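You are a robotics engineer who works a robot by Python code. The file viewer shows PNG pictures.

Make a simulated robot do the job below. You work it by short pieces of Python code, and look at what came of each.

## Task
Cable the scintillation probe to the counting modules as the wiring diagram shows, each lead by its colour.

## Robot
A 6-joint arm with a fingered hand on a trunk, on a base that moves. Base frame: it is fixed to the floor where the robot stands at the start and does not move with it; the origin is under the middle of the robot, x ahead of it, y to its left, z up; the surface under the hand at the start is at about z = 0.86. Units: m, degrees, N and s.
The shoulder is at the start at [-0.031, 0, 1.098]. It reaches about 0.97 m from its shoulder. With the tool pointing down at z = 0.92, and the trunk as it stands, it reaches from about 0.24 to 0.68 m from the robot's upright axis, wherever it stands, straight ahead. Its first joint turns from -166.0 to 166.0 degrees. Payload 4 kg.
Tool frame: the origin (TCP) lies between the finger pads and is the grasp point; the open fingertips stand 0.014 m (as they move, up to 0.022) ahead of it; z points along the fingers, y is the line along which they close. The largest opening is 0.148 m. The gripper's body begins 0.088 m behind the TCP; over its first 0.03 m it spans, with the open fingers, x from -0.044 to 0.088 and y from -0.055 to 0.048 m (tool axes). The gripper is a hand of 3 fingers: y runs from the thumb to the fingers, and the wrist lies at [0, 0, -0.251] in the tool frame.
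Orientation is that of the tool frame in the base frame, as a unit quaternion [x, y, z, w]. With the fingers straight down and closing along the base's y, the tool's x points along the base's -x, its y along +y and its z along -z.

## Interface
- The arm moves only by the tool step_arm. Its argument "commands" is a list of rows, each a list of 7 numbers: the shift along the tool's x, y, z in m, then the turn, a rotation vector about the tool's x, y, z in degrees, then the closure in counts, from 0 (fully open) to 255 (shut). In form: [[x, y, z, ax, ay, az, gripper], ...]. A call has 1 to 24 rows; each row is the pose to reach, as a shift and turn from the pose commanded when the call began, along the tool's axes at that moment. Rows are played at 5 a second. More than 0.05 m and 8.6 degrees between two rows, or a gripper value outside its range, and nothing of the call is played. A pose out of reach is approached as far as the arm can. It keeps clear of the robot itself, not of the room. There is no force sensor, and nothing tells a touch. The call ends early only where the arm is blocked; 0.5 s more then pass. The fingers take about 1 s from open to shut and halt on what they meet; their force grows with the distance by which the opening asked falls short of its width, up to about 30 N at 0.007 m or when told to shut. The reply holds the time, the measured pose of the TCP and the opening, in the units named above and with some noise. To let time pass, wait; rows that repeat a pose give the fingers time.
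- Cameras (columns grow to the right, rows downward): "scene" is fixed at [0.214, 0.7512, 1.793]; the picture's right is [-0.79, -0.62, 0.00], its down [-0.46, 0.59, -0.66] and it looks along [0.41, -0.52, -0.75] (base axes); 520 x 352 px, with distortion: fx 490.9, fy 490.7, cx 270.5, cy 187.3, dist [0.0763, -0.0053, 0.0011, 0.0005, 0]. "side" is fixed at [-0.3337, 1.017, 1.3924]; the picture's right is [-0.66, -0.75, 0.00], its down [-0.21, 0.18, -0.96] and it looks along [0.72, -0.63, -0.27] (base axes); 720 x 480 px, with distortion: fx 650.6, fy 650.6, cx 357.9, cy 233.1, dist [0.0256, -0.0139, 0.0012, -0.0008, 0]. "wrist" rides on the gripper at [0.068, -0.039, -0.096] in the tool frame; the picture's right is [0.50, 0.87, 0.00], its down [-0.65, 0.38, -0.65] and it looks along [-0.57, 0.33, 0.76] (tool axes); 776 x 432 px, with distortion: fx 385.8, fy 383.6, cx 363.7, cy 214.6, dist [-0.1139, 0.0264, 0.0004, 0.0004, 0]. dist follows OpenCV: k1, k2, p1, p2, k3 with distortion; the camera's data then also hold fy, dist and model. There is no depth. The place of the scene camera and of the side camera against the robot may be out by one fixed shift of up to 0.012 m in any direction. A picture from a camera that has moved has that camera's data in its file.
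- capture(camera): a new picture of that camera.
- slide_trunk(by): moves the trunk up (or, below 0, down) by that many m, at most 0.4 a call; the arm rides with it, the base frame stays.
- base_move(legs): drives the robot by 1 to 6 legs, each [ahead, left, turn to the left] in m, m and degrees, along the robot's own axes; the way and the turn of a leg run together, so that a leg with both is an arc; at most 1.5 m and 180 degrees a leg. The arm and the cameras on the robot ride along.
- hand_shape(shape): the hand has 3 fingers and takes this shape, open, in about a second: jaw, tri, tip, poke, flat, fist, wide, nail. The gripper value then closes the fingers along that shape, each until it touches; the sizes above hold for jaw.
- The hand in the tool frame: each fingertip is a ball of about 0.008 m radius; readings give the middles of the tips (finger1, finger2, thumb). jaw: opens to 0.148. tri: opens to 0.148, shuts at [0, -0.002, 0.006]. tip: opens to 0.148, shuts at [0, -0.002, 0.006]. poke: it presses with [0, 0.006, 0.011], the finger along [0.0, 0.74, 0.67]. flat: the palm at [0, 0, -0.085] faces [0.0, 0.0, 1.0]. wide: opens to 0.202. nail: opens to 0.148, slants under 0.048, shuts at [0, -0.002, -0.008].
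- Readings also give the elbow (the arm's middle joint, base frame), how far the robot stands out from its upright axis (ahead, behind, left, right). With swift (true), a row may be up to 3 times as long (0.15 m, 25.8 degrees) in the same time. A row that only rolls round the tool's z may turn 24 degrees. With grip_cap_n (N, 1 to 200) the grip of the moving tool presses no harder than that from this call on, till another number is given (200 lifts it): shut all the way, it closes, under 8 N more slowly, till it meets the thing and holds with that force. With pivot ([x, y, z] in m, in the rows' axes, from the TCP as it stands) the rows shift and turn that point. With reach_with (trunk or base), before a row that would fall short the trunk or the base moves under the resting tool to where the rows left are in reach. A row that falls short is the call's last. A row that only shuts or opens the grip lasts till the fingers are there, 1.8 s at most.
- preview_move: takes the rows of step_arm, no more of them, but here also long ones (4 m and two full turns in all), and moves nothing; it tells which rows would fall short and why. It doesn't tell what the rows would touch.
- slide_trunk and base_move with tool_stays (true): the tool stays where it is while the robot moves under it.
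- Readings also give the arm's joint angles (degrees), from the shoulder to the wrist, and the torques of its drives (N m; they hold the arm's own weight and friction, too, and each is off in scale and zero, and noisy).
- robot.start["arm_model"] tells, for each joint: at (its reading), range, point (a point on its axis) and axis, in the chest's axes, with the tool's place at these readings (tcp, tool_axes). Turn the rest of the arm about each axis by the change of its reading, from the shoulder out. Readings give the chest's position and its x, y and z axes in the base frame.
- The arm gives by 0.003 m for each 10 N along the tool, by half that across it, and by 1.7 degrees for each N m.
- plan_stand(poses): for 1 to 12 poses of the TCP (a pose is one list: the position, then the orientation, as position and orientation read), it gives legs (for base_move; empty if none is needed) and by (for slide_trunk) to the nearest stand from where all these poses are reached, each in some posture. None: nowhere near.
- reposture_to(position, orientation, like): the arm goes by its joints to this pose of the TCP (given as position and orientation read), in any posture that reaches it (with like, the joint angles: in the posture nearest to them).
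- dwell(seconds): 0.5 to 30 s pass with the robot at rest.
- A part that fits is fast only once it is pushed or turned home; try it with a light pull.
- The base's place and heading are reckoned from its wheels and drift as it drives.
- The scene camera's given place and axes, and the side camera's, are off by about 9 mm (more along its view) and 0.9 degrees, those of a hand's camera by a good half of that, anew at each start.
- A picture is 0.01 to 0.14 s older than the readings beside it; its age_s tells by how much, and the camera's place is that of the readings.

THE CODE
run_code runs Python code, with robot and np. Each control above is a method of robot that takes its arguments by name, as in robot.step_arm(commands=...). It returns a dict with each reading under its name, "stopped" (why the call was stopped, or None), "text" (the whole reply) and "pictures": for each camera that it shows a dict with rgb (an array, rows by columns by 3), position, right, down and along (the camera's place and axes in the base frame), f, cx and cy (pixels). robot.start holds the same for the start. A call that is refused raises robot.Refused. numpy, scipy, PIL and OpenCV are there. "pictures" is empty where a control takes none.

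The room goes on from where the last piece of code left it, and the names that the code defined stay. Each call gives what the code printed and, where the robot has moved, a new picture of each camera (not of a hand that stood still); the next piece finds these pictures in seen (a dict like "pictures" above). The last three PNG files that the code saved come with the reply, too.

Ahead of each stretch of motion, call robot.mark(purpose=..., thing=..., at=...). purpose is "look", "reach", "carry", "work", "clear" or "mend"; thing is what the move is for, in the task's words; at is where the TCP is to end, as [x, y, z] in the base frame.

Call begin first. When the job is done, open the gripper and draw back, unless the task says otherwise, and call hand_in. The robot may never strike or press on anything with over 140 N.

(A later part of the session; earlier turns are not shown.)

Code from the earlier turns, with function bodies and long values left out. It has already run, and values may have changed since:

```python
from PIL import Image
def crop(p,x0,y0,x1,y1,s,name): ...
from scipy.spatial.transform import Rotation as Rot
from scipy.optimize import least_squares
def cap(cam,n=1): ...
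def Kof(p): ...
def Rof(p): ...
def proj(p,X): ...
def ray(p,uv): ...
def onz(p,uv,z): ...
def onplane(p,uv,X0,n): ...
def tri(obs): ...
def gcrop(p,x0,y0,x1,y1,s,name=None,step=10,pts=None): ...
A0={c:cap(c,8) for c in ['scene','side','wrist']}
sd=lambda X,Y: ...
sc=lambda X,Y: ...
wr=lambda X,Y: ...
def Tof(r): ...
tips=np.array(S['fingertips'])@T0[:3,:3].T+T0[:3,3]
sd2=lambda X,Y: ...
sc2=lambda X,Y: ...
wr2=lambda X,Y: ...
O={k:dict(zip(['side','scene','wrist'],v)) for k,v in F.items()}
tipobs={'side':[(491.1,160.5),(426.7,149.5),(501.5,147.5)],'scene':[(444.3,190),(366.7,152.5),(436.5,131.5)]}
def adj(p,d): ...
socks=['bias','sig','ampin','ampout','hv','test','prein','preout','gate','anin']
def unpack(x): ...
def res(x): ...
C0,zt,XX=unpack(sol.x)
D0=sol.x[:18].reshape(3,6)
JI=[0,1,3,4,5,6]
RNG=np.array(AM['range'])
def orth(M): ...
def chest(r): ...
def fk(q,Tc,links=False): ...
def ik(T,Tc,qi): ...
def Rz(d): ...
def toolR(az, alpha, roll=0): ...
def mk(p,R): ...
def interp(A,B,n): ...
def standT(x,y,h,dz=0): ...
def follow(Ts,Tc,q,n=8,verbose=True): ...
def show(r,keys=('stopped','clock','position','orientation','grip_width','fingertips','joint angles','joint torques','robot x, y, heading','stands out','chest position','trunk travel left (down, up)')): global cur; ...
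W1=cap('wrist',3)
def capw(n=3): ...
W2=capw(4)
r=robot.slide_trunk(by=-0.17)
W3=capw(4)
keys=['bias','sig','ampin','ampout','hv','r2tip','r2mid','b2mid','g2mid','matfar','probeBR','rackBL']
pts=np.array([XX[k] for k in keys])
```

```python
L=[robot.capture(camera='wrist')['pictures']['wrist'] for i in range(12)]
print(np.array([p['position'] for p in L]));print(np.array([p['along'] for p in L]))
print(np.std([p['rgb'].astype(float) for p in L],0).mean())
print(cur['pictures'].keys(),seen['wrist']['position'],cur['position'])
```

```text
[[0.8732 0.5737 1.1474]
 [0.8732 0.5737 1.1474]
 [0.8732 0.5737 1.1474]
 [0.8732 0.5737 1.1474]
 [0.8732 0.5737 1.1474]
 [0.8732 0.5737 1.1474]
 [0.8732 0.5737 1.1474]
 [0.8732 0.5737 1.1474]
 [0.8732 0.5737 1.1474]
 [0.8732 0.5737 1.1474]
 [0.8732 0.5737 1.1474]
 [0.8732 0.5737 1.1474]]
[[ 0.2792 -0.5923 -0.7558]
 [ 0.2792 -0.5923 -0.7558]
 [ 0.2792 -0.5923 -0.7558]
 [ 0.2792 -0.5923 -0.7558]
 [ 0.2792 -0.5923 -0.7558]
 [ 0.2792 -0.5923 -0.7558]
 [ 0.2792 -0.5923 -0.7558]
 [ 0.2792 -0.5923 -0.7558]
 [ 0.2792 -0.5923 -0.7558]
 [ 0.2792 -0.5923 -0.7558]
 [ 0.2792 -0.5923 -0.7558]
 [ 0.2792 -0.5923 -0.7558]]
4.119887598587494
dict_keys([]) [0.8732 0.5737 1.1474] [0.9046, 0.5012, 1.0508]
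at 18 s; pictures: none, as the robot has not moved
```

```python
V={'side':dict(p=A0['side'],kind='side'),'scene':dict(p=A0['scene'],kind='scene'),'w0':dict(p=A0['wrist'],kind='w',st=0),
   'w1':dict(p=W1,kind='w',st=1),'w2':dict(p=W2,kind='w',st=2),'w3':dict(p=W3,kind='w',st=2)}
OB={k:{('w0' if c=='wrist' else c):uv for c,uv in O[k].items()} for k in O if k!='cross'}
def addobs(view,x0,y0,s,d):
    for k,(X,Y) in d.items(): OB.setdefault(k,{})[view]=(x0+X/s-.5,y0+Y/s-.5)
addobs('w2',110,150,5,dict(bias=(787,527),sig=(626,451),ampin=(250,384),ampout=(84,317),r2tip=(1455,502),r2mid=(1359,460),b2mid=(1397,352),g2mid=(1473,147),matfar=(1568,42),probeBR=(573,289),rackBL=(435,321),rackTL=(272,655),probeBL=(900,452),probeTR=(441,627),card2=(1091,424),b2tip=(1450,373),g2tip=(1528,178)))
addobs('w3',150,230,5,dict(bias=(468,632),sig=(260,557),r2tip=(1298,549),r2mid=(1188,506),b2mid=(1235,402),g2mid=(1341,197),matfar=(1463,71),probeBR=(199,323),probeBL=(616,491),card2=(850,464),b2tip=(1298,426),g2tip=(1405,225)))
addobs('w1',140,240,6,dict(bias=(409,520),sig=(342,422),ampin=(52,214),r2tip=(870,672),r2mid=(836,630),b2mid=(939,593),g2mid=(1122,533),probeBR=(348,222),rackBL=(187,160),probeBL=(487,432),probeTR=(201,608),card2=(658,500)))
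OB['probeTR']['side']=sd(645,25);OB['probeTR']['scene']=sc(626,118);OB['card2']['scene']=sc(394,190);OB['card2']['side']=sd(421,226)
STP={0:np.array([0,0.]),1:np.array([0.153,0.811]),2:np.array([0.835,0.917])}
def Gof(g,st):  # odom -> room
    R=Rz(np.degrees(g[2]));c=np.r_[STP[st],0];return mk(c-R@c+np.r_[g[:2],0],R)
def mount(p,m):
    q=dict(p);R=Rof(p);q['position']=p['position']+R.T@m[:3];R2=Rot.from_rotvec(m[3:]).as_matrix()@R
    q['right'],q['down'],q['along']=R2;return q
def xform(p,G):
    q=dict(p);q['position']=G[:3,:3]@p['position']+G[:3,3]
    for k in('right','down','along'): q[k]=G[:3,:3]@p[k]
    return q
BA=dict(side=D0[0].copy(),scene=D0[1].copy(),m=np.zeros(6),g={1:np.zeros(3),2:np.zeros(3)},zt=0.861,X=dict(XX),dv={})
def viewcam(n,B=None):
    B=B or BA;v=V[n]
    if v['kind']!='w': return adj(v['p'],B[v['kind']])
    p=mount(v['p'],B['m'])
    if n in B['dv']: p=adj(p,B['dv'][n])
    return p if v['st']==0 else xform(p,Gof(B['g'][v['st']],v['st']))
ONZ={'bmid':.007,'gmid':.007,'ymid':.007,'b2mid':.007,'g2mid':.007,'y2mid':.007,'rmid':.008,'r2mid':.008,'rackBR':0,'rackBL':0,'probeBR':0,'probeBL':0,'matc':0,'matfar':0}
EXTRA=[]
def runBA(verbose=True):
    nm=[k for k in OB if len(OB[k])>=2];sts=sorted(set(v['st'] for v in V.values() if v['kind']=='w')-{0});wv=[n for n in V if V[n]['kind']=='w']
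    for s in sts: BA['g'].setdefault(s,np.zeros(3))
    for k in nm:
        if k not in BA['X']: BA['X'][k]=tri([(viewcam(n),uv) for n,uv in OB[k].items()])[0]
    x0=np.r_[BA['side'],BA['scene'],BA['m'],BA['zt'],np.concatenate([BA['g'][s] for s in sts]),np.concatenate([BA['dv'].get(n,np.zeros(6)) for n in wv]),np.concatenate([BA['X'][k] for k in nm])]
    byv={n:[k for k in nm if n in OB[k]] for n in V};uvs={n:np.array([OB[k][n] for k in byv[n]]) for n in V}
    def un(x):
        i=19+3*len(sts);j=i+6*len(wv)
        return dict(side=x[:6],scene=x[6:12],m=x[12:18],zt=x[18],g=dict(zip(sts,x[19:i].reshape(-1,3))),dv=dict(zip(wv,x[i:j].reshape(-1,6))),X=dict(zip(nm,x[j:].reshape(-1,3))))
    def f(x):
        B=un(x);X=B['X'];r=[]
        for n in V:
            if byv[n]:
                c=viewcam(n,B);r.append(((proj(c,[X[k] for k in byv[n]])-uvs[n])/0.45).ravel())
                if n in tipobs: r.append(((proj(c,tips)-np.array(tipobs[n]))/0.8).ravel())
        r+=[x[0:3]/0.012,x[3:6]/0.012,x[6:9]/0.012,x[9:12]/0.012,x[12:15]/0.003,x[15:18]/0.006,[(B['zt']-.86)/.005]]
        for n in wv: r+=[B['dv'][n][:3]/0.0004,B['dv'][n][3:]/0.0008]
        for s in sts: r.append(B['g'][s]/0.1)
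        r.append([(X[k][2]-B['zt']-h)/0.001 for k,h in ONZ.items() if k in X])
        zs=np.array([X[k][2] for k in socks[2:]]);r.append((zs-zs.mean())/0.0002)
        xy=np.array([X[k][:2] for k in socks[2:]]);d=xy[0]-xy[-1];n_=np.array([-d[1],d[0]])/np.linalg.norm(d);e=xy@n_;r.append((e-e.mean())/0.0002)
        r+=[(X['rackTR']-X['rackBR'])[:2]/0.001,(X['rackTL']-X['rackBL'])[:2]/0.001,(X['probeTR']-X['probeBR'])[:2]/0.001,[(X['sig'][2]-X['bias'][2])/0.0002]]
        for fn in EXTRA: r.append(fn(B))
        return np.concatenate([np.ravel(a) for a in r])
    s=least_squares(f,x0,loss='soft_l1',x_scale=0.01,max_nfev=40)
    B=un(s.x);B['X']={**BA['X'],**B['X']};BA.update(B)
    print('rms',np.sqrt(np.mean(f(s.x)**2)),'zt',BA['zt'],'mount',BA['m'][:3]*1000,np.degrees(BA['m'][3:]),{s:(g[:2],np.degrees(g[2])) for s,g in BA['g'].items()})
    if verbose:
        for k in nm:
            e={n:np.round(proj(viewcam(n),BA['X'][k])[0]-uv,1) for n,uv in OB[k].items()}
            print(k,BA['X'][k],{n:tuple(v.tolist()) for n,v in e.items() if np.abs(v).max()>0.8})
import time;t=time.time();runBA();print(time.time()-t)
```

```text
rms 3.246159354614933 zt 0.8635940756842 mount [ 0.6492 -5.2167 -2.0882] [ 0.1317 -0.0861  0.2401] {1: (array([0.0053, 0.0065]), np.float64(0.566357614657442)), 2: (array([0.0124, 0.0241]), np.float64(1.3196408122617103))}
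bias [0.9537 0.1592 0.918 ] {}
sig [0.9015 0.1683 0.918 ] {}
ampin [0.7957 0.1408 0.9165] {'w2': (1.1, 0.9)}
ampout [0.7463 0.1438 0.9165] {'w2': (0.4, 1.3)}
hv [0.6644 0.1487 0.9165] {}
test [0.5914 0.1532 0.9165] {}
prein [0.5556 0.1554 0.9165] {}
preout [0.5205 0.1575 0.9165] {}
gate [0.4722 0.1605 0.9165] {}
anin [0.4229 0.1635 0.9164] {}
rackBR [0.3841 0.1647 0.8646] {}
rackTR [0.3839 0.1655 0.9991] {}
rackBL [0.833  0.1369 0.8639] {}
rackTL [0.8326 0.1364 0.9985] {}
probeBR [0.8697 0.1725 0.865 ] {'scene': (0.1, 1.1)}
btip [0.5123 0.2534 0.8677] {}
bmid [0.5341 0.2538 0.869 ] {}
rtip [0.5014 0.2964 0.8698] {}
rmid [0.5447 0.2945 0.8703] {}
gtip [0.4856 0.384  0.8686] {}
gmid [0.5069 0.3842 0.8693] {}
ytip [0.3702 0.2982 0.8686] {}
ymid [0.3689 0.2776 0.8705] {}
r2tip [1.154  0.2209 0.8714] {'side': (1.1, -0.3), 'w3': (1.1, -0.4)}
r2mid [1.1172 0.2245 0.8724] {'side': (0.9, 0.3), 'w0': (0.3, -1.1), 'w3': (0.4, 0.9)}
b2mid [1.1049 0.2702 0.8711] {}
g2mid [1.0861 0.3471 0.8711] {}
y2mid [ 0.3385 -0.3038  0.8698] {}
tabc [ 0.2964 -0.4147  0.8622] {}
matc [ 0.3101 -0.4073  0.8627] {}
plc [ 0.3802 -0.3569  0.8664] {}
cardc [ 0.4372 -0.2275  0.863 ] {}
matfar [1.0934 0.3859 0.8634] {'scene': (0.1, -1.1), 'w0': (-1.2, 0.2), 'side': (1.0, -1.0)}
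rackTRb [0.3747 0.0215 0.9991] {}
cardTL [0.8076 0.0356 1.1794] {}
cardTR [0.3968 0.0594 1.1758] {'w0': (-3.1, -0.1)}
cardBR [0.4026 0.1581 1.0063] {'scene': (-1.0, 0.2)}
probeBL [0.9754 0.1628 0.8736] {'w2': (-3.7, -2.3), 'w3': (-4.8, -0.0), 'w1': (0.6, 1.2)}
probeTR [0.8651 0.1792 1.0075] {'w2': (-6.2, -0.2), 'w1': (-0.6, 1.7), 'side': (-1.1, -2.0), 'scene': (-1.3, 0.6)}
card2 [1.0105 0.2146 0.885 ] {'w2': (-10.0, -5.5), 'w3': (-12.8, 0.4), 'w1': (1.9, 0.7), 'scene': (-0.3, 3.8), 'side': (-1.9, -2.9)}
b2tip [1.1176 0.2551 0.8641] {'w2': (-8.1, 1.5), 'w3': (-9.8, -0.4)}
g2tip [1.1028 0.3333 0.8621] {'w2': (-6.1, 1.2), 'w3': (-7.5, -0.3)}
8.803142070770264
at 18 s; pictures: none, as the robot has not moved
```

```python
for it in range(2):
    for k in ['probeBL','probeTR','card2','b2tip','g2tip']: BA['X'].pop(k)
    runBA(verbose=(it==1))
```

```text
rms 0.529988512948974 zt 0.8614313435409691 mount [-2.0509 -4.2658 -1.4959] [ 0.2877 -0.144  -0.0996] {1: (array([-0.0075, -0.0019]), np.float64(1.8574851070957237)), 2: (array([-0.0022,  0.0304]), np.float64(3.010756851160577))}
rms 0.5299885126331008 zt 0.8614313439096277 mount [-2.0509 -4.2658 -1.4959] [ 0.2877 -0.144  -0.0996] {1: (array([-0.0075, -0.0019]), np.float64(1.8574850901942501)), 2: (array([-0.0022,  0.0304]), np.float64(3.010756919163527))}
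bias [0.9606 0.1612 0.9153] {}
sig [0.9077 0.1697 0.9153] {}
ampin [0.8004 0.1421 0.9149] {}
ampout [0.7515 0.1451 0.9148] {}
hv [0.6667 0.1503 0.9149] {}
test [0.5932 0.1548 0.9149] {}
prein [0.5571 0.157  0.9149] {}
preout [0.5218 0.1592 0.9149] {}
gate [0.4731 0.1622 0.9149] {}
anin [0.4234 0.1652 0.9149] {}
rackBR [0.3845 0.1659 0.8627] {}
rackTR [0.3846 0.1664 0.9984] {}
rackBL [0.8388 0.1378 0.8611] {}
rackTL [0.8383 0.1373 0.9967] {}
probeBR [0.8761 0.1729 0.8617] {}
btip [0.513  0.2561 0.8666] {}
bmid [0.535  0.2567 0.8677] {}
rtip [0.5019 0.2995 0.8688] {}
rmid [0.5456 0.2977 0.8689] {}
gtip [0.4857 0.3876 0.8678] {}
gmid [0.5072 0.3879 0.868 ] {}
ytip [0.37   0.3009 0.8676] {}
ymid [0.3686 0.2801 0.869 ] {'w0': (-0.1, -0.9)}
r2tip [1.1624 0.2266 0.8679] {'w3': (0.2, -0.9)}
r2mid [1.1246 0.2302 0.8696] {}
b2mid [1.1113 0.276  0.8682] {}
g2mid [1.0905 0.3537 0.8686] {}
y2mid [ 0.3392 -0.3033  0.8684] {}
tabc [ 0.2968 -0.413   0.8621] {}
matc [ 0.3109 -0.4068  0.8614] {}
plc [ 0.3808 -0.3551  0.8662] {}
cardc [ 0.4378 -0.2256  0.8626] {}
matfar [1.0966 0.3935 0.8613] {'side': (0.3, -0.9)}
rackTRb [0.3752 0.0223 0.9987] {}
cardTL [0.8109 0.0376 1.1797] {}
cardTR [0.3975 0.0594 1.1757] {}
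cardBR [0.4033 0.1591 1.0055] {'scene': (-1.1, 0.1)}
probeBL [0.9919 0.1549 0.8617] {'w1': (-0.5, 1.0)}
probeTR [0.877  0.1728 0.9975] {}
card2 [1.0422 0.197  0.8621] {}
b2tip [1.1289 0.2777 0.8705] {}
g2tip [1.1102 0.3512 0.867 ] {}
at 18 s; pictures: none, as the robot has not moved
```

```python
CS=viewcam('side');CC=viewcam('scene')
gcrop(A0['side'],160,120,330,280,6,'a.png')
gcrop(A0['scene'],40,0,240,180,6,'b.png')
gcrop(W2,260,220,520,432,4,'c.png')
```

```text
at 18 s; pictures: a.png, b.png, c.png
```

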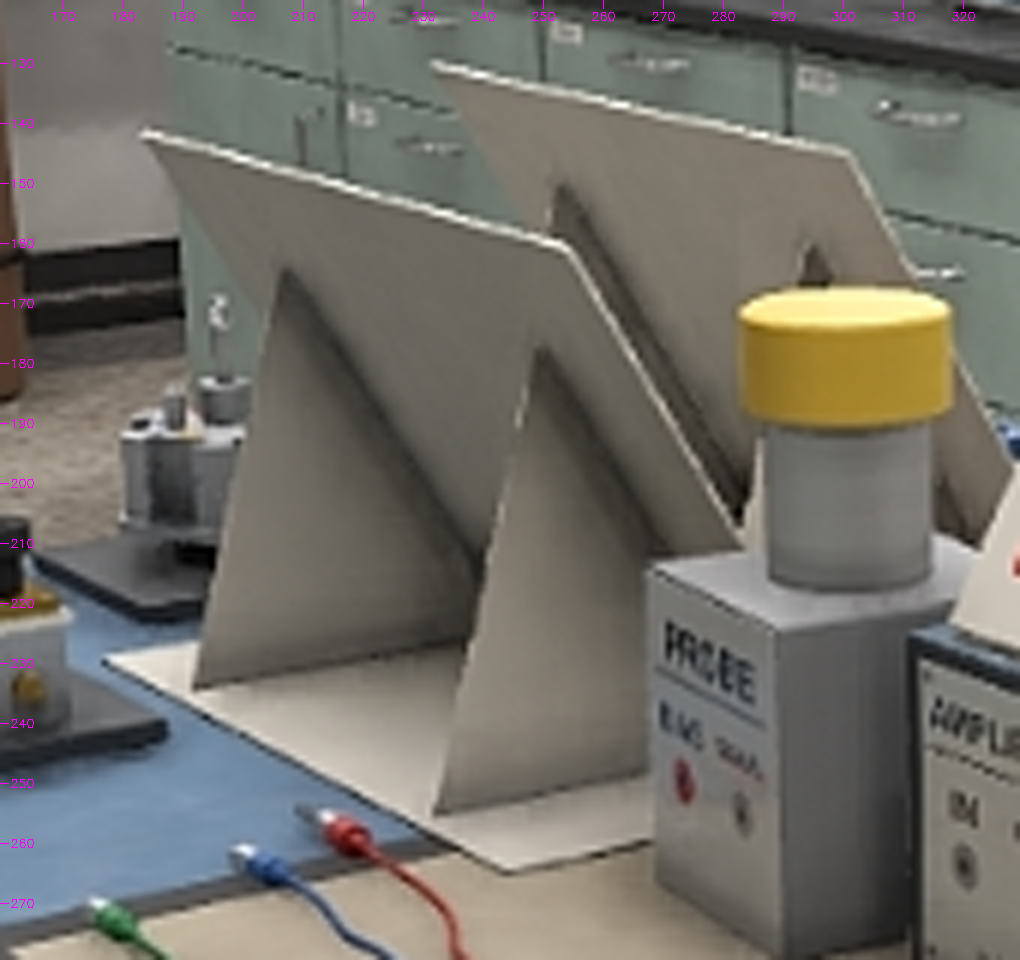

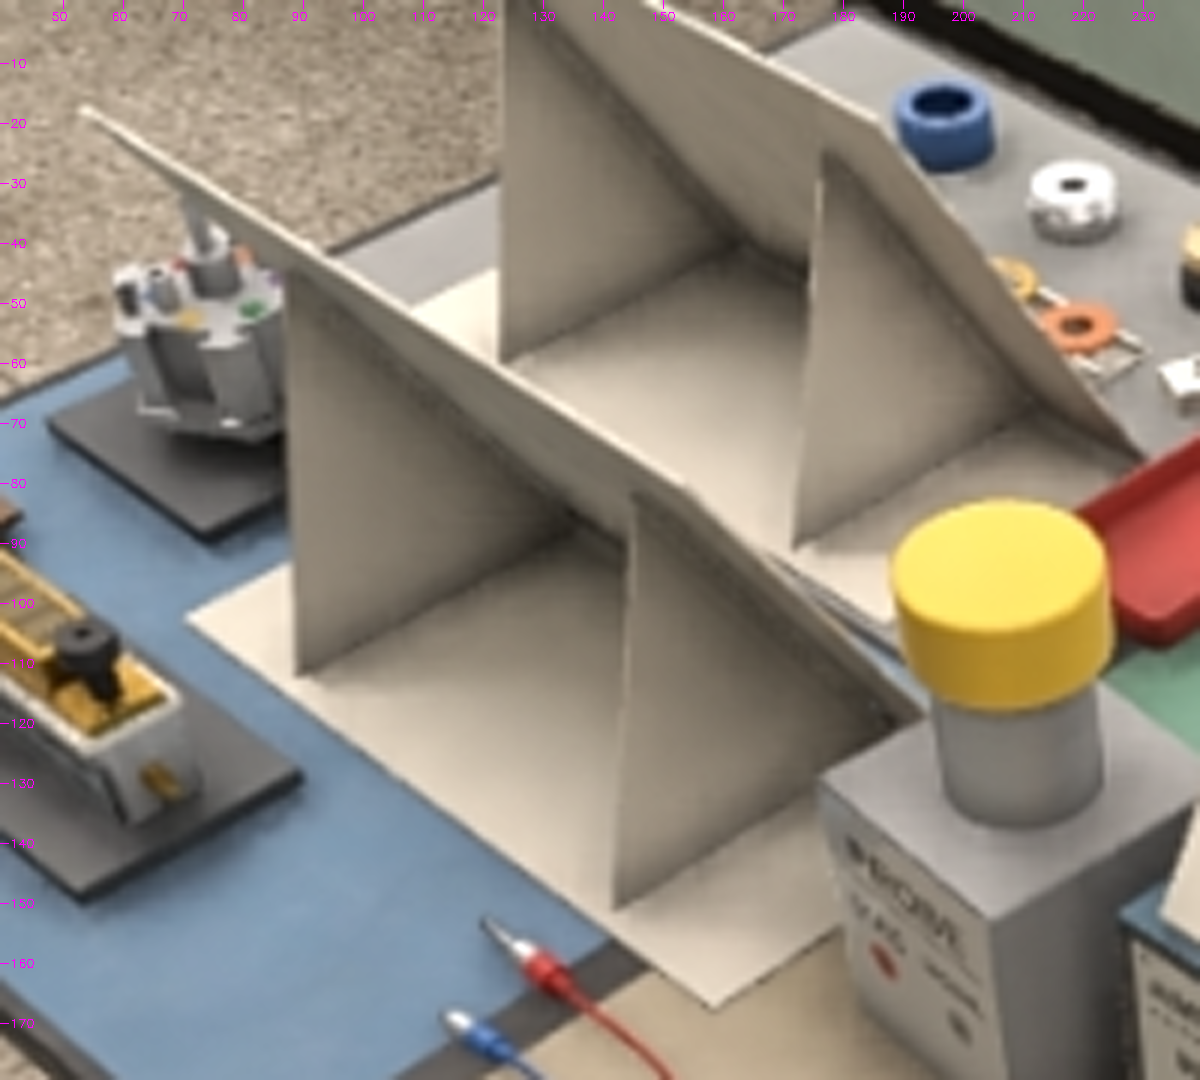

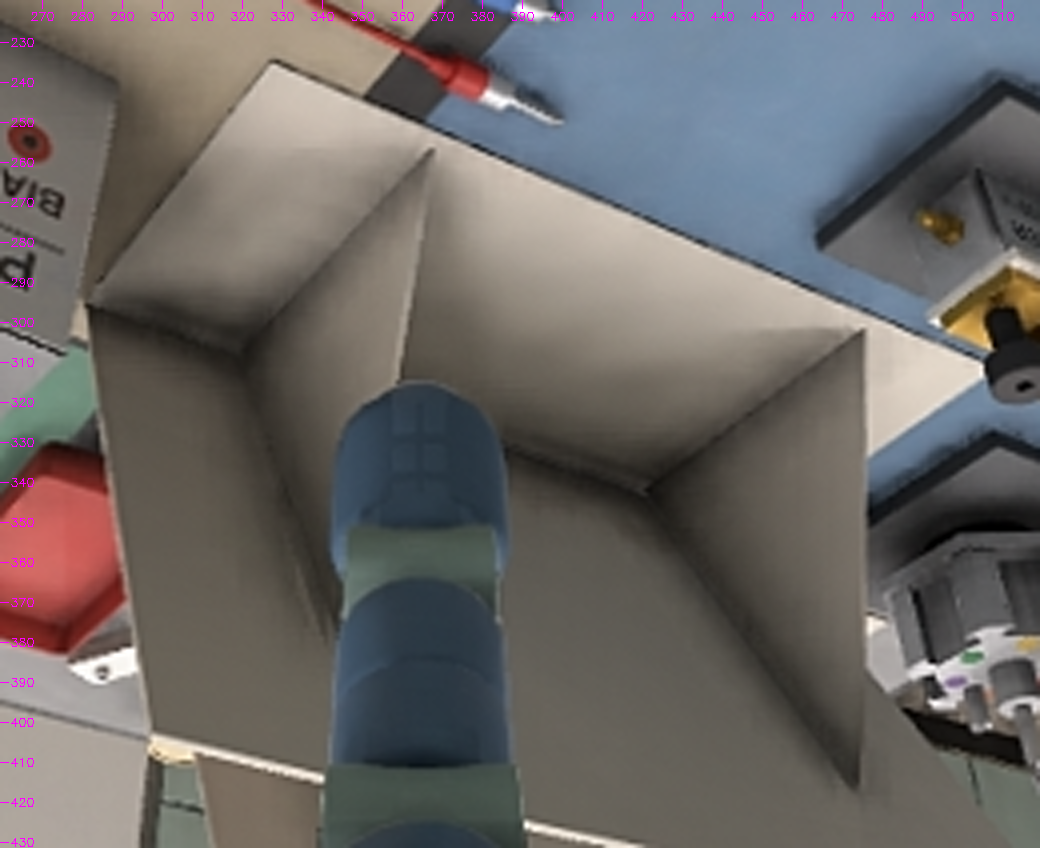

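```python
print(tri([(CS,(160+565/6-.5,120+244/6-.5)),(CC,(40+690/6-.5,485/6-.5)),(viewcam('w2'),(260+150/4-.5,220+735/4-.5))]))
print(tri([(CS,(160+435/6-.5,120+813/6-.5)),(CC,(40+614/6-.5,908/6-.5)),(viewcam('w2'),(260+434/4-.5,220+149/4-.5))]))
ST=2
def G(): return Gof(BA['g'][ST],ST)
def toOdom(T): return np.linalg.inv(G())@T
def toRoom(T): return G()@T
# nominal camera in tool
c30=np.cos(np.radians(30));el=np.arcsin(0.7558)
RCT=orth(np.array([[0.5,c30,0],[-np.sin(el)*c30,np.sin(el)*.5,-np.cos(el)],[-np.cos(el)*c30,np.cos(el)*.5,np.sin(el)]]))
PCT=np.array([0.068,-0.039,-0.096])
def toolFromCam(p):
    R=Rof(p).T@RCT;return mk(p['position']-R@PCT,R)
print(toolFromCam(W3),Tof(cur))
CMD=toolFromCam(W3)   # commanded pose, odom frame
GRIP=0
def rowsfor(Ts,gs):
    I=np.linalg.inv(CMD);out=[]
    for T,g in zip(Ts,gs):
        D=I@T;out.append([float(x) for x in np.r_[D[:3,3],np.degrees(Rot.from_matrix(D[:3,:3]).as_rotvec()),g]])
    return out
def path(way,step=0.03,ang=6.5,ease=True,nmin=1):
    # smooth path through way (room poses) -> list of odom poses
    P=[CMD]+[toOdom(T) for T in way];D=[]
    for A,B in zip(P[:-1],P[1:]):
        seg=interp(A,B,40);D+=seg
    D=[CMD]+D;pos=np.array([T[:3,3] for T in D])
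    if len(way)>1:
        from scipy.ndimage import gaussian_filter1d as gf
        n=len(pos);ext=np.vstack([2*pos[0]-pos[:0:-1],pos,2*pos[-1]-pos[-2::-1]]);pos=gf(ext,4,axis=0)[n-1:2*n-1]
        D=[mk(p_,T[:3,:3]) for p_,T in zip(pos,D)]
    c=[0]+[max(np.linalg.norm(A[:3,3]-B[:3,3])/step,np.degrees(Rot.from_matrix(A[:3,:3].T@B[:3,:3]).magnitude())/ang,1e-9) for A,B in zip(D[:-1],D[1:])]
    c=np.cumsum(c);n=max(nmin,int(np.ceil(c[-1]+(1 if ease and c[-1]>2 else 0))))
    w=np.ones(n)
    if ease and n>3: w[0]=w[-1]=0.5
    s=np.cumsum(w)/w.sum()*c[-1];out=[]
    for t in s:
        i=min(max(np.searchsorted(c,t),1),len(c)-1);u=(t-c[i-1])/(c[i]-c[i-1]);A,B=D[i-1],D[i]
        out.append(mk(A[:3,3]+(B[:3,3]-A[:3,3])*u,A[:3,:3]@Rot.from_rotvec(Rot.from_matrix(A[:3,:3].T@B[:3,:3]).as_rotvec()*u).as_matrix()))
    out[-1]=P[-1];return out
def check(Ts,every=3):
    q=np.array(cur['joint angles'],float);Tc=chest(cur)
    for i,T in enumerate(Ts):
        q,e=ik(T,Tc,q)
        if i%every==0 or i==len(Ts)-1: print(i,toRoom(T)[:3,3],np.round(q[JI]),round(e,1),'LIM' if ((q<RNG[:,0]-1e-6)|(q>RNG[:,1]+1e-6)).any() else '')
def play(Ts,g=None,quiet=False,**kw):
    global CMD,GRIP
    gs=[GRIP]*len(Ts) if g is None else (list(g) if np.ndim(g) else [g]*len(Ts))
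    for i in range(0,len(Ts),24):
        r=robot.step_arm(commands=rowsfor(Ts[i:i+24],gs[i:i+24]),**kw);CMD=Ts[i:i+24][-1];GRIP=gs[i:i+24][-1]
        if r['stopped']: print('STOPPED',r['stopped'],r['text']);break
    show(r,keys=() if quiet else ('stopped','clock','grip_width','fingertips','joint angles','joint torques','chest position'))
    D=np.linalg.inv(CMD)@Tof(r);print('TCP room',toRoom(Tof(r))[:3,3],'err mm(room axes)',toRoom(CMD)[:3,:3]@D[:3,3]*1000,'deg',np.degrees(Rot.from_matrix(D[:3,:3]).as_rotvec()))
    return r
def mark(purpose,thing,T): robot.mark(purpose=purpose,thing=thing,at=[float(x) for x in toOdom(T)[:3,3]])
def pinchpose(P,az,alpha,roll,rc,pitch=0):
    # TCP pose that puts the line between the two lower tips through P
    Rg=toolR(az,alpha,0);return mk(np.array(P)-Rg@np.array([0,0.5*rc,0.006]),Rg@Rz(roll))
Tpre=pinchpose([1.113-0.03,0.2313+0.006,0.87+0.055],-5.4,57,-120,0.0185)
Ts=path([mk([1.02,0.36,1.01],interp(toRoom(CMD),Tpre,10)[5][:3,:3]),Tpre],step=0.04);check(Ts)
print(robot.preview_move(commands=rowsfor(Ts,[180]*len(Ts)))['text'])
```

```text
(array([1.038 , 0.1561, 1.1241]), [array([0.7, 0.3]), array([-1. , -0.1]), array([-0.6,  0.3])])
(array([1.125 , 0.1818, 0.8649]), [array([-0.2,  0.2]), array([-0. ,  0.1]), array([-0.3,  0.6])])
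[[ 0.0828  0.9966 -0.0001  0.9064]
 [ 0.9966 -0.0828 -0.0001  0.5027]
 [-0.0001 -0.0001 -1.      1.0514]
 [ 0.      0.      0.      1.    ]] [[ 0.0834  0.9965  0.      0.9046]
 [ 0.9965 -0.0834  0.      0.5012]
 [ 0.      0.     -1.      1.0508]
 [ 0.      0.      0.      1.    ]]
0 [0.9319 0.526  1.0487] [-16.  -0.  82.  -1.  86. -72.] 0.0 
3 [0.9681 0.4578 1.0328] [-11.  13.  66.  13.  90. -64.] 0.0 
6 [1.0043 0.3897 1.0168] [ -7.  27.  50.  28.  94. -52.] 0.0 
9 [1.0406 0.3199 0.9858] [ -5.  41.  33.  42.  92. -38.] 0.0 
12 [1.0769 0.2491 0.9431] [ -5.  59.  12.  53.  87. -22.] 5.6 
13 [1.083  0.2373 0.936 ] [ -5.  60.  12.  55.  85. -21.] 8.1 
would fall short: row 12, 13, 14 (row 12: the arm is stretched; short by 0.007 m and 1.0 degrees; the last pose is in reach with the trunk moved by 0.2 m; with reach_with the robot looks for a place from which the rows are in reach)
fingertips at the last pose, as now bent (base frame): [[1.096, 0.186, 1.001], [1.02, 0.125, 0.898], [1.04, 0.266, 0.897]]
at 18 s; pictures: scene, wrist, side
```

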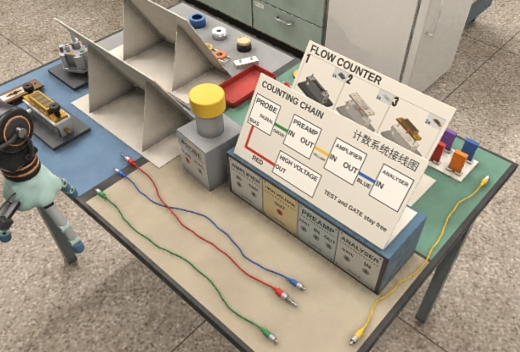

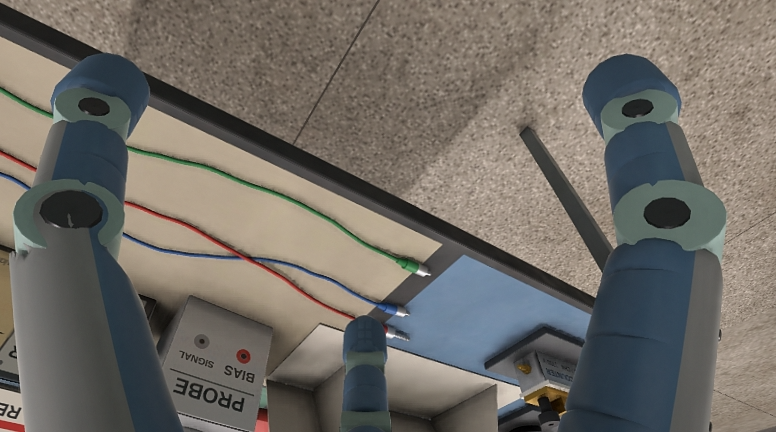

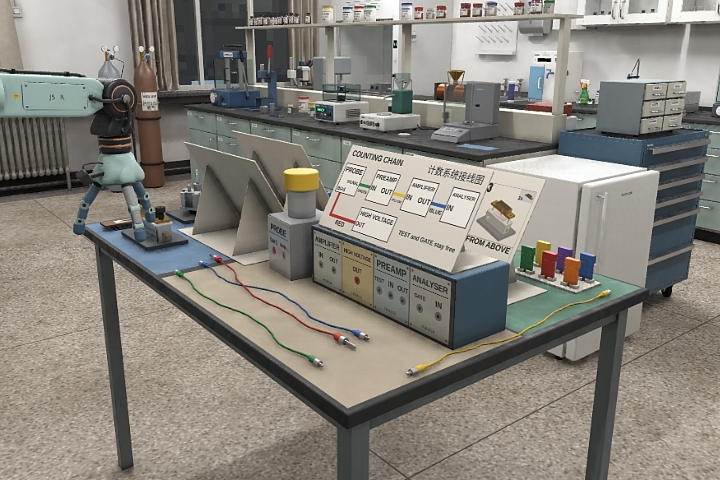

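```python
X=BA['X'];Tc0=G()@chest(cur);print(Tc0[:3,3],np.degrees(np.arctan2(Tc0[1,0],Tc0[0,0])))
AZR=np.degrees(np.arctan2(*(X['ampin']-X['anin'])[1::-1]))-90;AZP=np.degrees(np.arctan2(*(X['probeBL']-X['probeBR'])[1::-1]))-90;print(AZR,AZP,np.degrees(np.arctan2(*(X['bias']-X['sig'])[1::-1]))-90)
def hv_(az): return np.array([np.cos(np.radians(az)),np.sin(np.radians(az)),0])
def seqfor(al,roll,rolln):
    def ins(k,az,ro,b=0.022): return (k,pinchpose(X[k]-hv_(az)*b,az,al,ro,0.018))
    def pk(n,p,az,ro): return (n,pinchpose(p,az,al,ro,0.018))
    return [pk('rfar',[1.113,0.231,0.87],-5.4,roll),ins('bias',AZP,roll,0.06),pk('bfar',[1.1,0.275,0.87],5,roll),ins('ampout',AZR,roll),pk('gfar',[1.08,0.355,0.87],-7,roll),ins('sig',AZP,roll),
     pk('rnear',[0.556,0.297,0.87],-182,rolln),ins('hv',AZR,rolln,0.06),pk('bnear',[0.545,0.257,0.87],-178,rolln),ins('anin',AZR,rolln),pk('gnear',[0.517,0.388,0.87],-179,rolln),ins('prein',AZR,rolln)]
for dx,dy,dz,al in [(0.0,-0.06,-0.07,54),(0.04,-0.07,-0.07,54),(0.04,-0.07,-0.07,58)]:
    Tc=Tc0.copy();Tc[:3,3]+=[dx,dy,dz];print('---',dx,dy,dz,al)
    follow(seqfor(al,-120,-120),Tc,np.array(cur['joint angles'],float))
```

```text
[0.8368 1.0059 0.9367] -91.77939432878468
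-93.50633102378407 -98.85984759819196 -99.20191316249098
--- 0.0 -0.06 -0.07 54
rfar     [ -9.  41.  46.  53.  74. -31.] 0.0 min|j5| 74.0 
bias     [-23.  13.  90. -65.  29. 136.] 0.0 min|j5| 9.0 
bfar     [ -8.  39.  51.  53.  82. -39.] 0.0 min|j5| 8.0 
ampout   [ 6. 17. 82. 18. 15. 42.] 0.0 min|j5| 15.0 
gfar     [ -7.  17.  90.  60.  63. -49.] 0.0 min|j5| 18.0 
sig      [-15.  14.  87. -56.  24. 124.] 0.0 min|j5| 8.0 
rnear    [  6.  32.  63. -55.  75. 162.] 0.0 min|j5| 30.0 
hv       [17. 13. 89. 51. 19.  5.] 0.0 min|j5| 10.0 
bnear    [  6.  38.  52. -54.  74. 155.] 0.0 min|j5| 11.0 
anin     [39. 40. 45. 51. 46.  3.] 0.0 min|j5| 17.0 
gnear    [ 12.  17.  90. -60.  61. 167.] 0.0 min|j5| 12.0 
prein    [27. 25. 70. 52. 31.  2.] 0.0 min|j5| 12.0 
--- 0.04 -0.07 -0.07 54
rfar     [ -5.  37.  53.  55.  75. -36.] 0.0 min|j5| 75.0 
bias     [-18.  10.  94. -65.  25. 135.] 0.0 min|j5| 8.0 
bfar     [ -4.  36.  56.  54.  83. -43.] 0.0 min|j5| 9.0 
ampout   [11. 16. 83. 33. 16. 25.] 0.0 min|j5| 16.0 
gfar     [ -2.  15.  92.  60.  67. -52.] 0.0 min|j5| 21.0 
sig      [-10.  12.  90. -53.  19. 120.] 0.0 min|j5| 9.0 
rnear    [ 10.  31.  64. -55.  71. 160.] 0.0 min|j5| 25.0 
hv       [22. 14. 88. 57. 22. -3.] 0.0 min|j5| 10.0 
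bnear    [ 10.  37.  54. -54.  70. 153.] 0.0 min|j5| 11.0 
anin     [42. 47. 34. 50. 51.  6.] 0.0 min|j5| 18.0 
gnear    [ 17.  17.  90. -60.  57. 165.] 0.0 min|j5| 13.0 
prein    [31. 28. 66. 54. 35. -1.] 0.0 min|j5| 11.0 
--- 0.04 -0.07 -0.07 58
rfar     [ -4.  38.  55.  59.  75. -39.] 0.0 min|j5| 75.0 
bias     [-19.   9.  98.  99. -24. -30.] 0.0 min|j5| 2.0 
bfar     [ -3.  36.  57.  58.  84. -46.] 0.0 min|j5| 6.0 
ampout   [11. 15. 87. 54. 11.  4.] 0.0 min|j5| 11.0 
gfar     [ -1.  16.  94.  65.  68. -56.] 0.0 min|j5| 19.0 
sig      [-11.  11.  94. 106. -17. -40.] 0.0 min|j5| 4.0 
rnear    [  9.  32.  66. 120. -72. -17.] 0.0 min|j5| 24.0 
hv       [ 22.  13.  91.  75.  20. -21.] 0.0 min|j5| 5.0 
bnear    [  9.  37.  56. 121. -70. -23.] 0.0 min|j5| 5.0 
anin     [  42.   43.   42.  238.  -46. -184.] 0.0 min|j5| 11.0 LIM
gnear    [ 15.  18.  92. 114. -58. -10.] 0.0 min|j5| 6.0 LIM
prein    [ 32.  27.  71.  65.  31. -12.] 0.0 min|j5| 7.0
at 18 s; pictures: none, as the robot has not moved
```

```python
Tpre=pinchpose([1.113-0.025,0.2313+0.008,0.87+0.06],-5.4,54,-120,0.0185)
mark('reach','red lead',Tpre)
r=robot.base_move(legs=[[0.06,0,0]]);show(r,('stopped','position','robot x, y, heading'))
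r=robot.slide_trunk(by=-0.07);show(r)
ST=3;STP[3]=STP[2].copy();BA['g'][3]=BA['g'][2].copy()
W4=capw(4);CMD=toolFromCam(W4);print(CMD[:3,3],toRoom(CMD)[:3,3])
Ts=path([mk([1.01,0.36,0.985],interp(toRoom(CMD),Tpre,10)[5][:3,:3]),Tpre],step=0.035);check(Ts)
print(robot.preview_move(commands=rowsfor(Ts,[180]*len(Ts)))['text'])
```

```text
stopped None
position [0.9006, 0.4411, 1.0501]
robot x, y, heading [0.833, 0.8573, -94.6]
stopped None
clock 20.6
position [0.9002, 0.4416, 0.9807]
orientation [0.735, 0.678, 0.0, 0.0]
grip_width 0.1478
fingertips [[0.0717, 0.0414, 0.0058], [-0.0706, 0.0414, 0.0068], [0.0002, -0.0823, 0.0061]]
joint angles [-17.9, -6.1, 0.0, 87.8, -4.3, 84.8, -72.2]
joint torques [-1.52, -13.15, 1.0, -6.0, 0.12, -0.04, -0.13]
robot x, y, heading [0.833, 0.857, -94.6]
stands out [0.491, 0.309, 0.354, 0.26]
chest position [0.8364, 0.9005, 0.8675]
trunk travel left (down, up) [-0.013, 0.304]
[0.9008 0.4427 0.9812] [0.9234 0.4772 0.9812]
0 [0.9289 0.4697 0.9814] [-17.  -4.  86.  -2.  86. -71.] 0.0 
3 [0.9623 0.4246 0.9829] [-12.   5.  74.  12.  90. -63.] 0.0 
6 [0.9955 0.3795 0.9843] [ -8.  13.  65.  26.  91. -52.] 0.0 
9 [1.0357 0.3205 0.9706] [ -7.  21.  58.  39.  87. -41.] 0.0 
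12 [1.081  0.2509 0.9452] [ -7.  31.  51.  51.  79. -31.] 0.0 
13 [1.0886 0.2392 0.941 ] [ -7.  33.  50.  53.  77. -29.] 0.0 
every row is in reach
fingertips at the last pose, as now bent (base frame): [[1.105, 0.187, 1.004], [1.023, 0.128, 0.904], [1.044, 0.268, 0.904]]
at 21 s; pictures: scene, wrist, side
```

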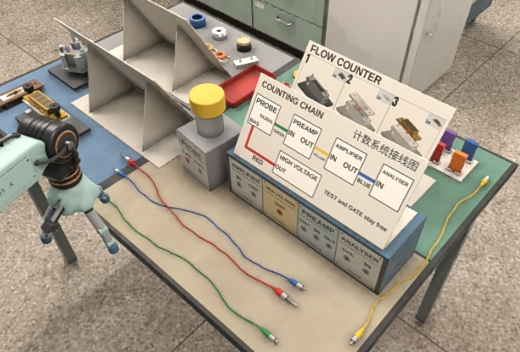

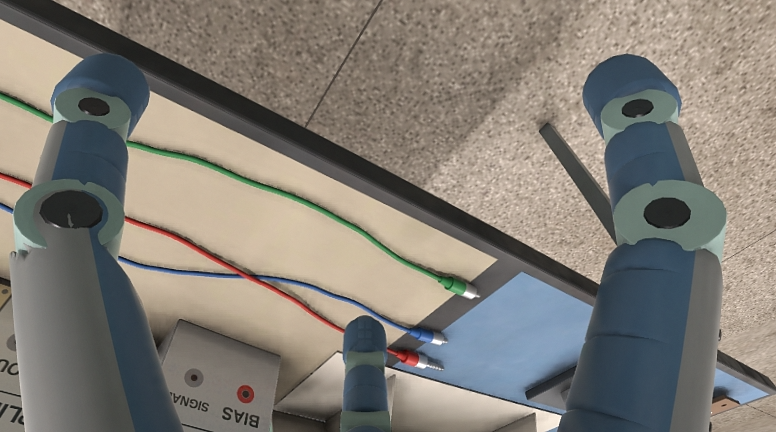

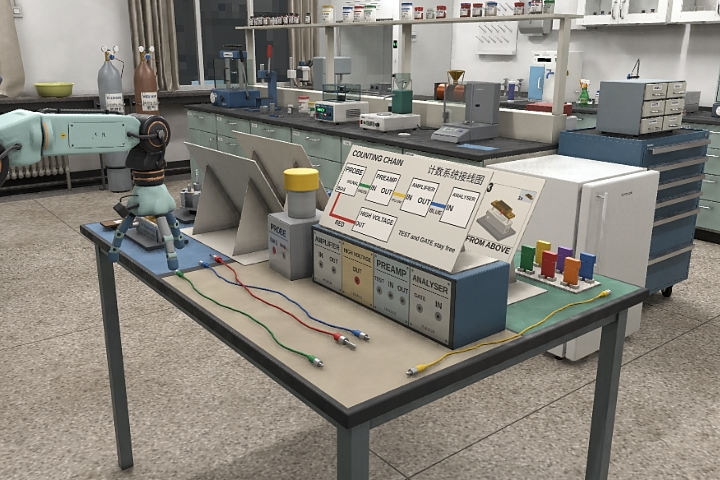

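```python
gs=[min(180,45*(i+1)) for i in range(len(Ts))]
play(Ts[:8],gs[:8]);W5=capw(4);print((np.linalg.inv(CMD)@toolFromCam(W5))[:3,3])
play(Ts[8:],gs[8:]);W6=capw(4);print((np.linalg.inv(CMD)@toolFromCam(W6))[:3,3])
S6={c:cap(c,6) for c in ['side','scene']}
Image.fromarray(W5['rgb']).save('a.png')
a=gcrop(S6['side'],150,150,330,290,5);b=gcrop(S6['scene'],70,90,250,230,5);Image.fromarray(np.hstack([a,b])).save('b.png')
```

```text
stopped None
clock 22.6
grip_width 0.0471
fingertips [[0.0212, 0.0118, 0.0039], [-0.0214, 0.0121, 0.004], [-0.0001, -0.0323, 0.0049]]
joint angles [-7.1, 14.8, 0.0, 63.3, 30.4, 90.3, -48.6]
joint torques [-1.49, -21.06, 1.11, -5.96, 0.68, -0.01, -0.09]
chest position [0.8363, 0.9006, 0.8675]
TCP room [1.0052 0.3638 0.9831] err mm(room axes) [-1.2798 -0.5835 -0.6225] deg [-0.0706 -0.0346  0.2427]
[-0.0002 -0.0009  0.0009]
stopped None
clock 24.4
grip_width 0.0425
fingertips [[0.0246, 0.0157, 0.006], [-0.0247, 0.0153, 0.0068], [-0.0002, -0.0303, 0.0066]]
joint angles [-7.3, 32.5, 0.0, 50.2, 53.1, 77.1, -29.1]
joint torques [-1.73, -26.26, 1.07, -6.42, 0.91, 0.01, -0.05]
chest position [0.8364, 0.9005, 0.8675]
TCP room [1.0894 0.2373 0.9406] err mm(room axes) [ 0.7822 -1.9585 -0.4101] deg [-0.255   0.1423  0.0045]
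[-0.0002 -0.0003  0.0006]
at 24 s; pictures: scene, wrist, side, a.png, b.png
```

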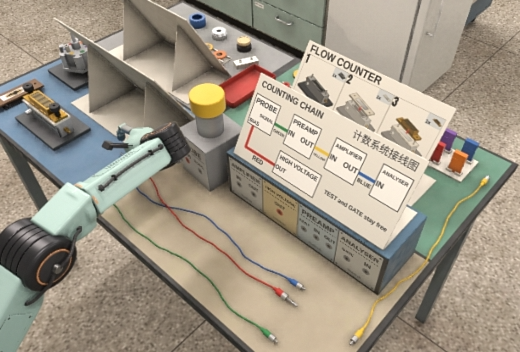

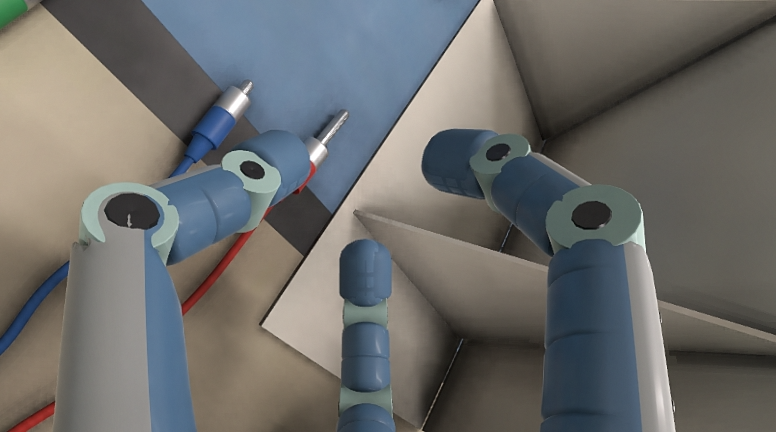

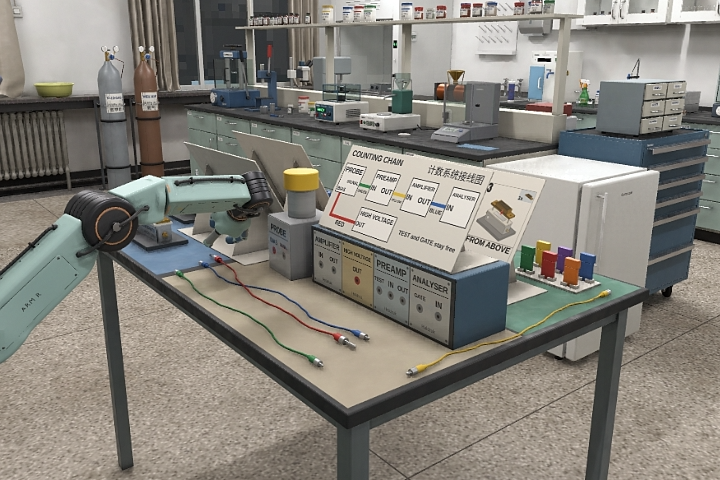

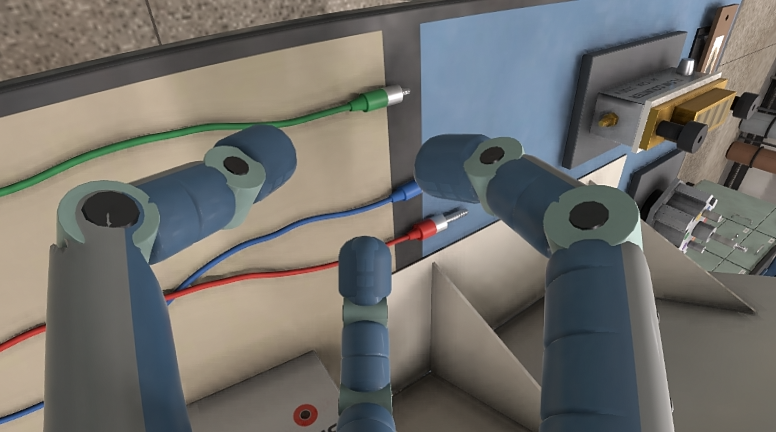

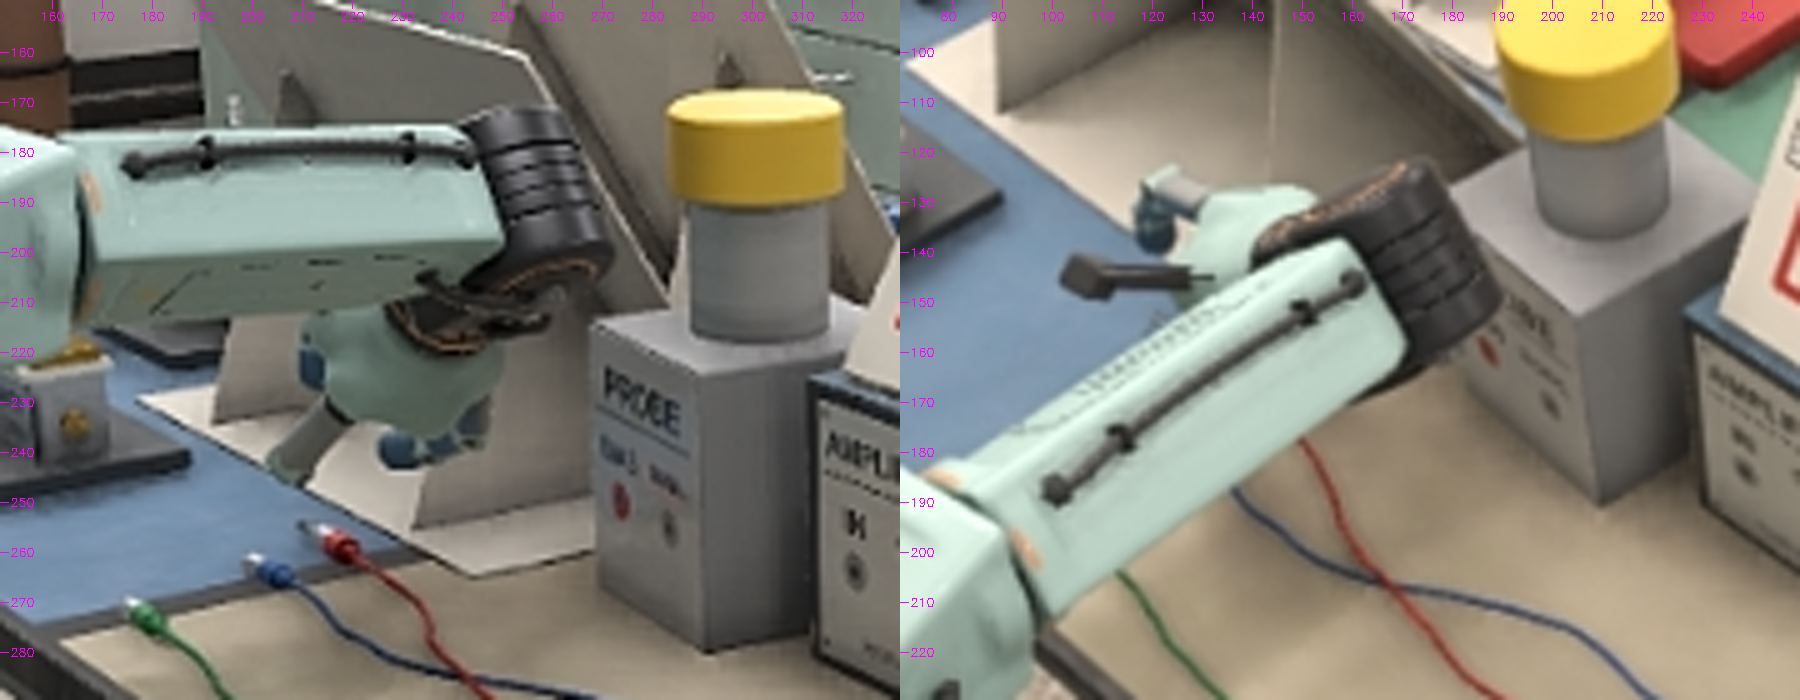

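```python
def camtool(p):
    q=dict(p);q['position']=PCT.copy();q['right'],q['down'],q['along']=RCT;return mount(q,BA['m'])
ct=camtool(W6)
d1=np.array([c30,.5,0]);n1=np.array([.5,-c30,0]);dt=np.array([0,-1.,0]);nt=np.array([1.,0,0])
for nm,uv,d,n in [('f1 pip',(591,215),d1,n1),('f1 dip',(498,152),d1,n1),('th pip',(132,210),dt,nt),('th dip',(252,170),dt,nt),('open f1 pip',(667,212),d1,n1),('open f1 dip',(636,107),d1,n1)]:
    P=onplane(ct,uv,n*0.009,n);print(nm,'r',P@d,'z',P[2])
pts=np.array([X[k] for k in ['bias','sig','r2tip','r2mid','b2mid','g2mid','b2tip','g2tip','matfar','card2','probeBL','probeBR']])
for n,p in (('w4',W4),('w5',W5),('w6',W6)): V[n]=dict(p=p,kind='w',st=3)
gcrop(W4,160,240,520,410,4.5,'a.png',pts=proj(viewcam('w4'),pts))
gcrop(W5,270,20,490,432,3.5,'b.png',pts=proj(viewcam('w5'),pts))
gcrop(W6,160,60,530,340,4,'c.png',pts=np.vstack([proj(viewcam('w6'),pts),proj(ct,W6['tips'])]))
```

```text
f1 pip r 0.054390454917947445 z -0.040164643882259404
f1 dip r 0.04389265255723222 z -0.009070598860107068
th pip r 0.05808324492807196 z -0.04058239583813291
th dip r 0.03962182681593716 z -0.01420487764428259
open f1 pip r 0.06574735807785542 z -0.04583892299201393
open f1 dip r 0.07665247577121244 z -0.014491517622010966
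at 24 s; pictures: a.png, b.png, c.png
```

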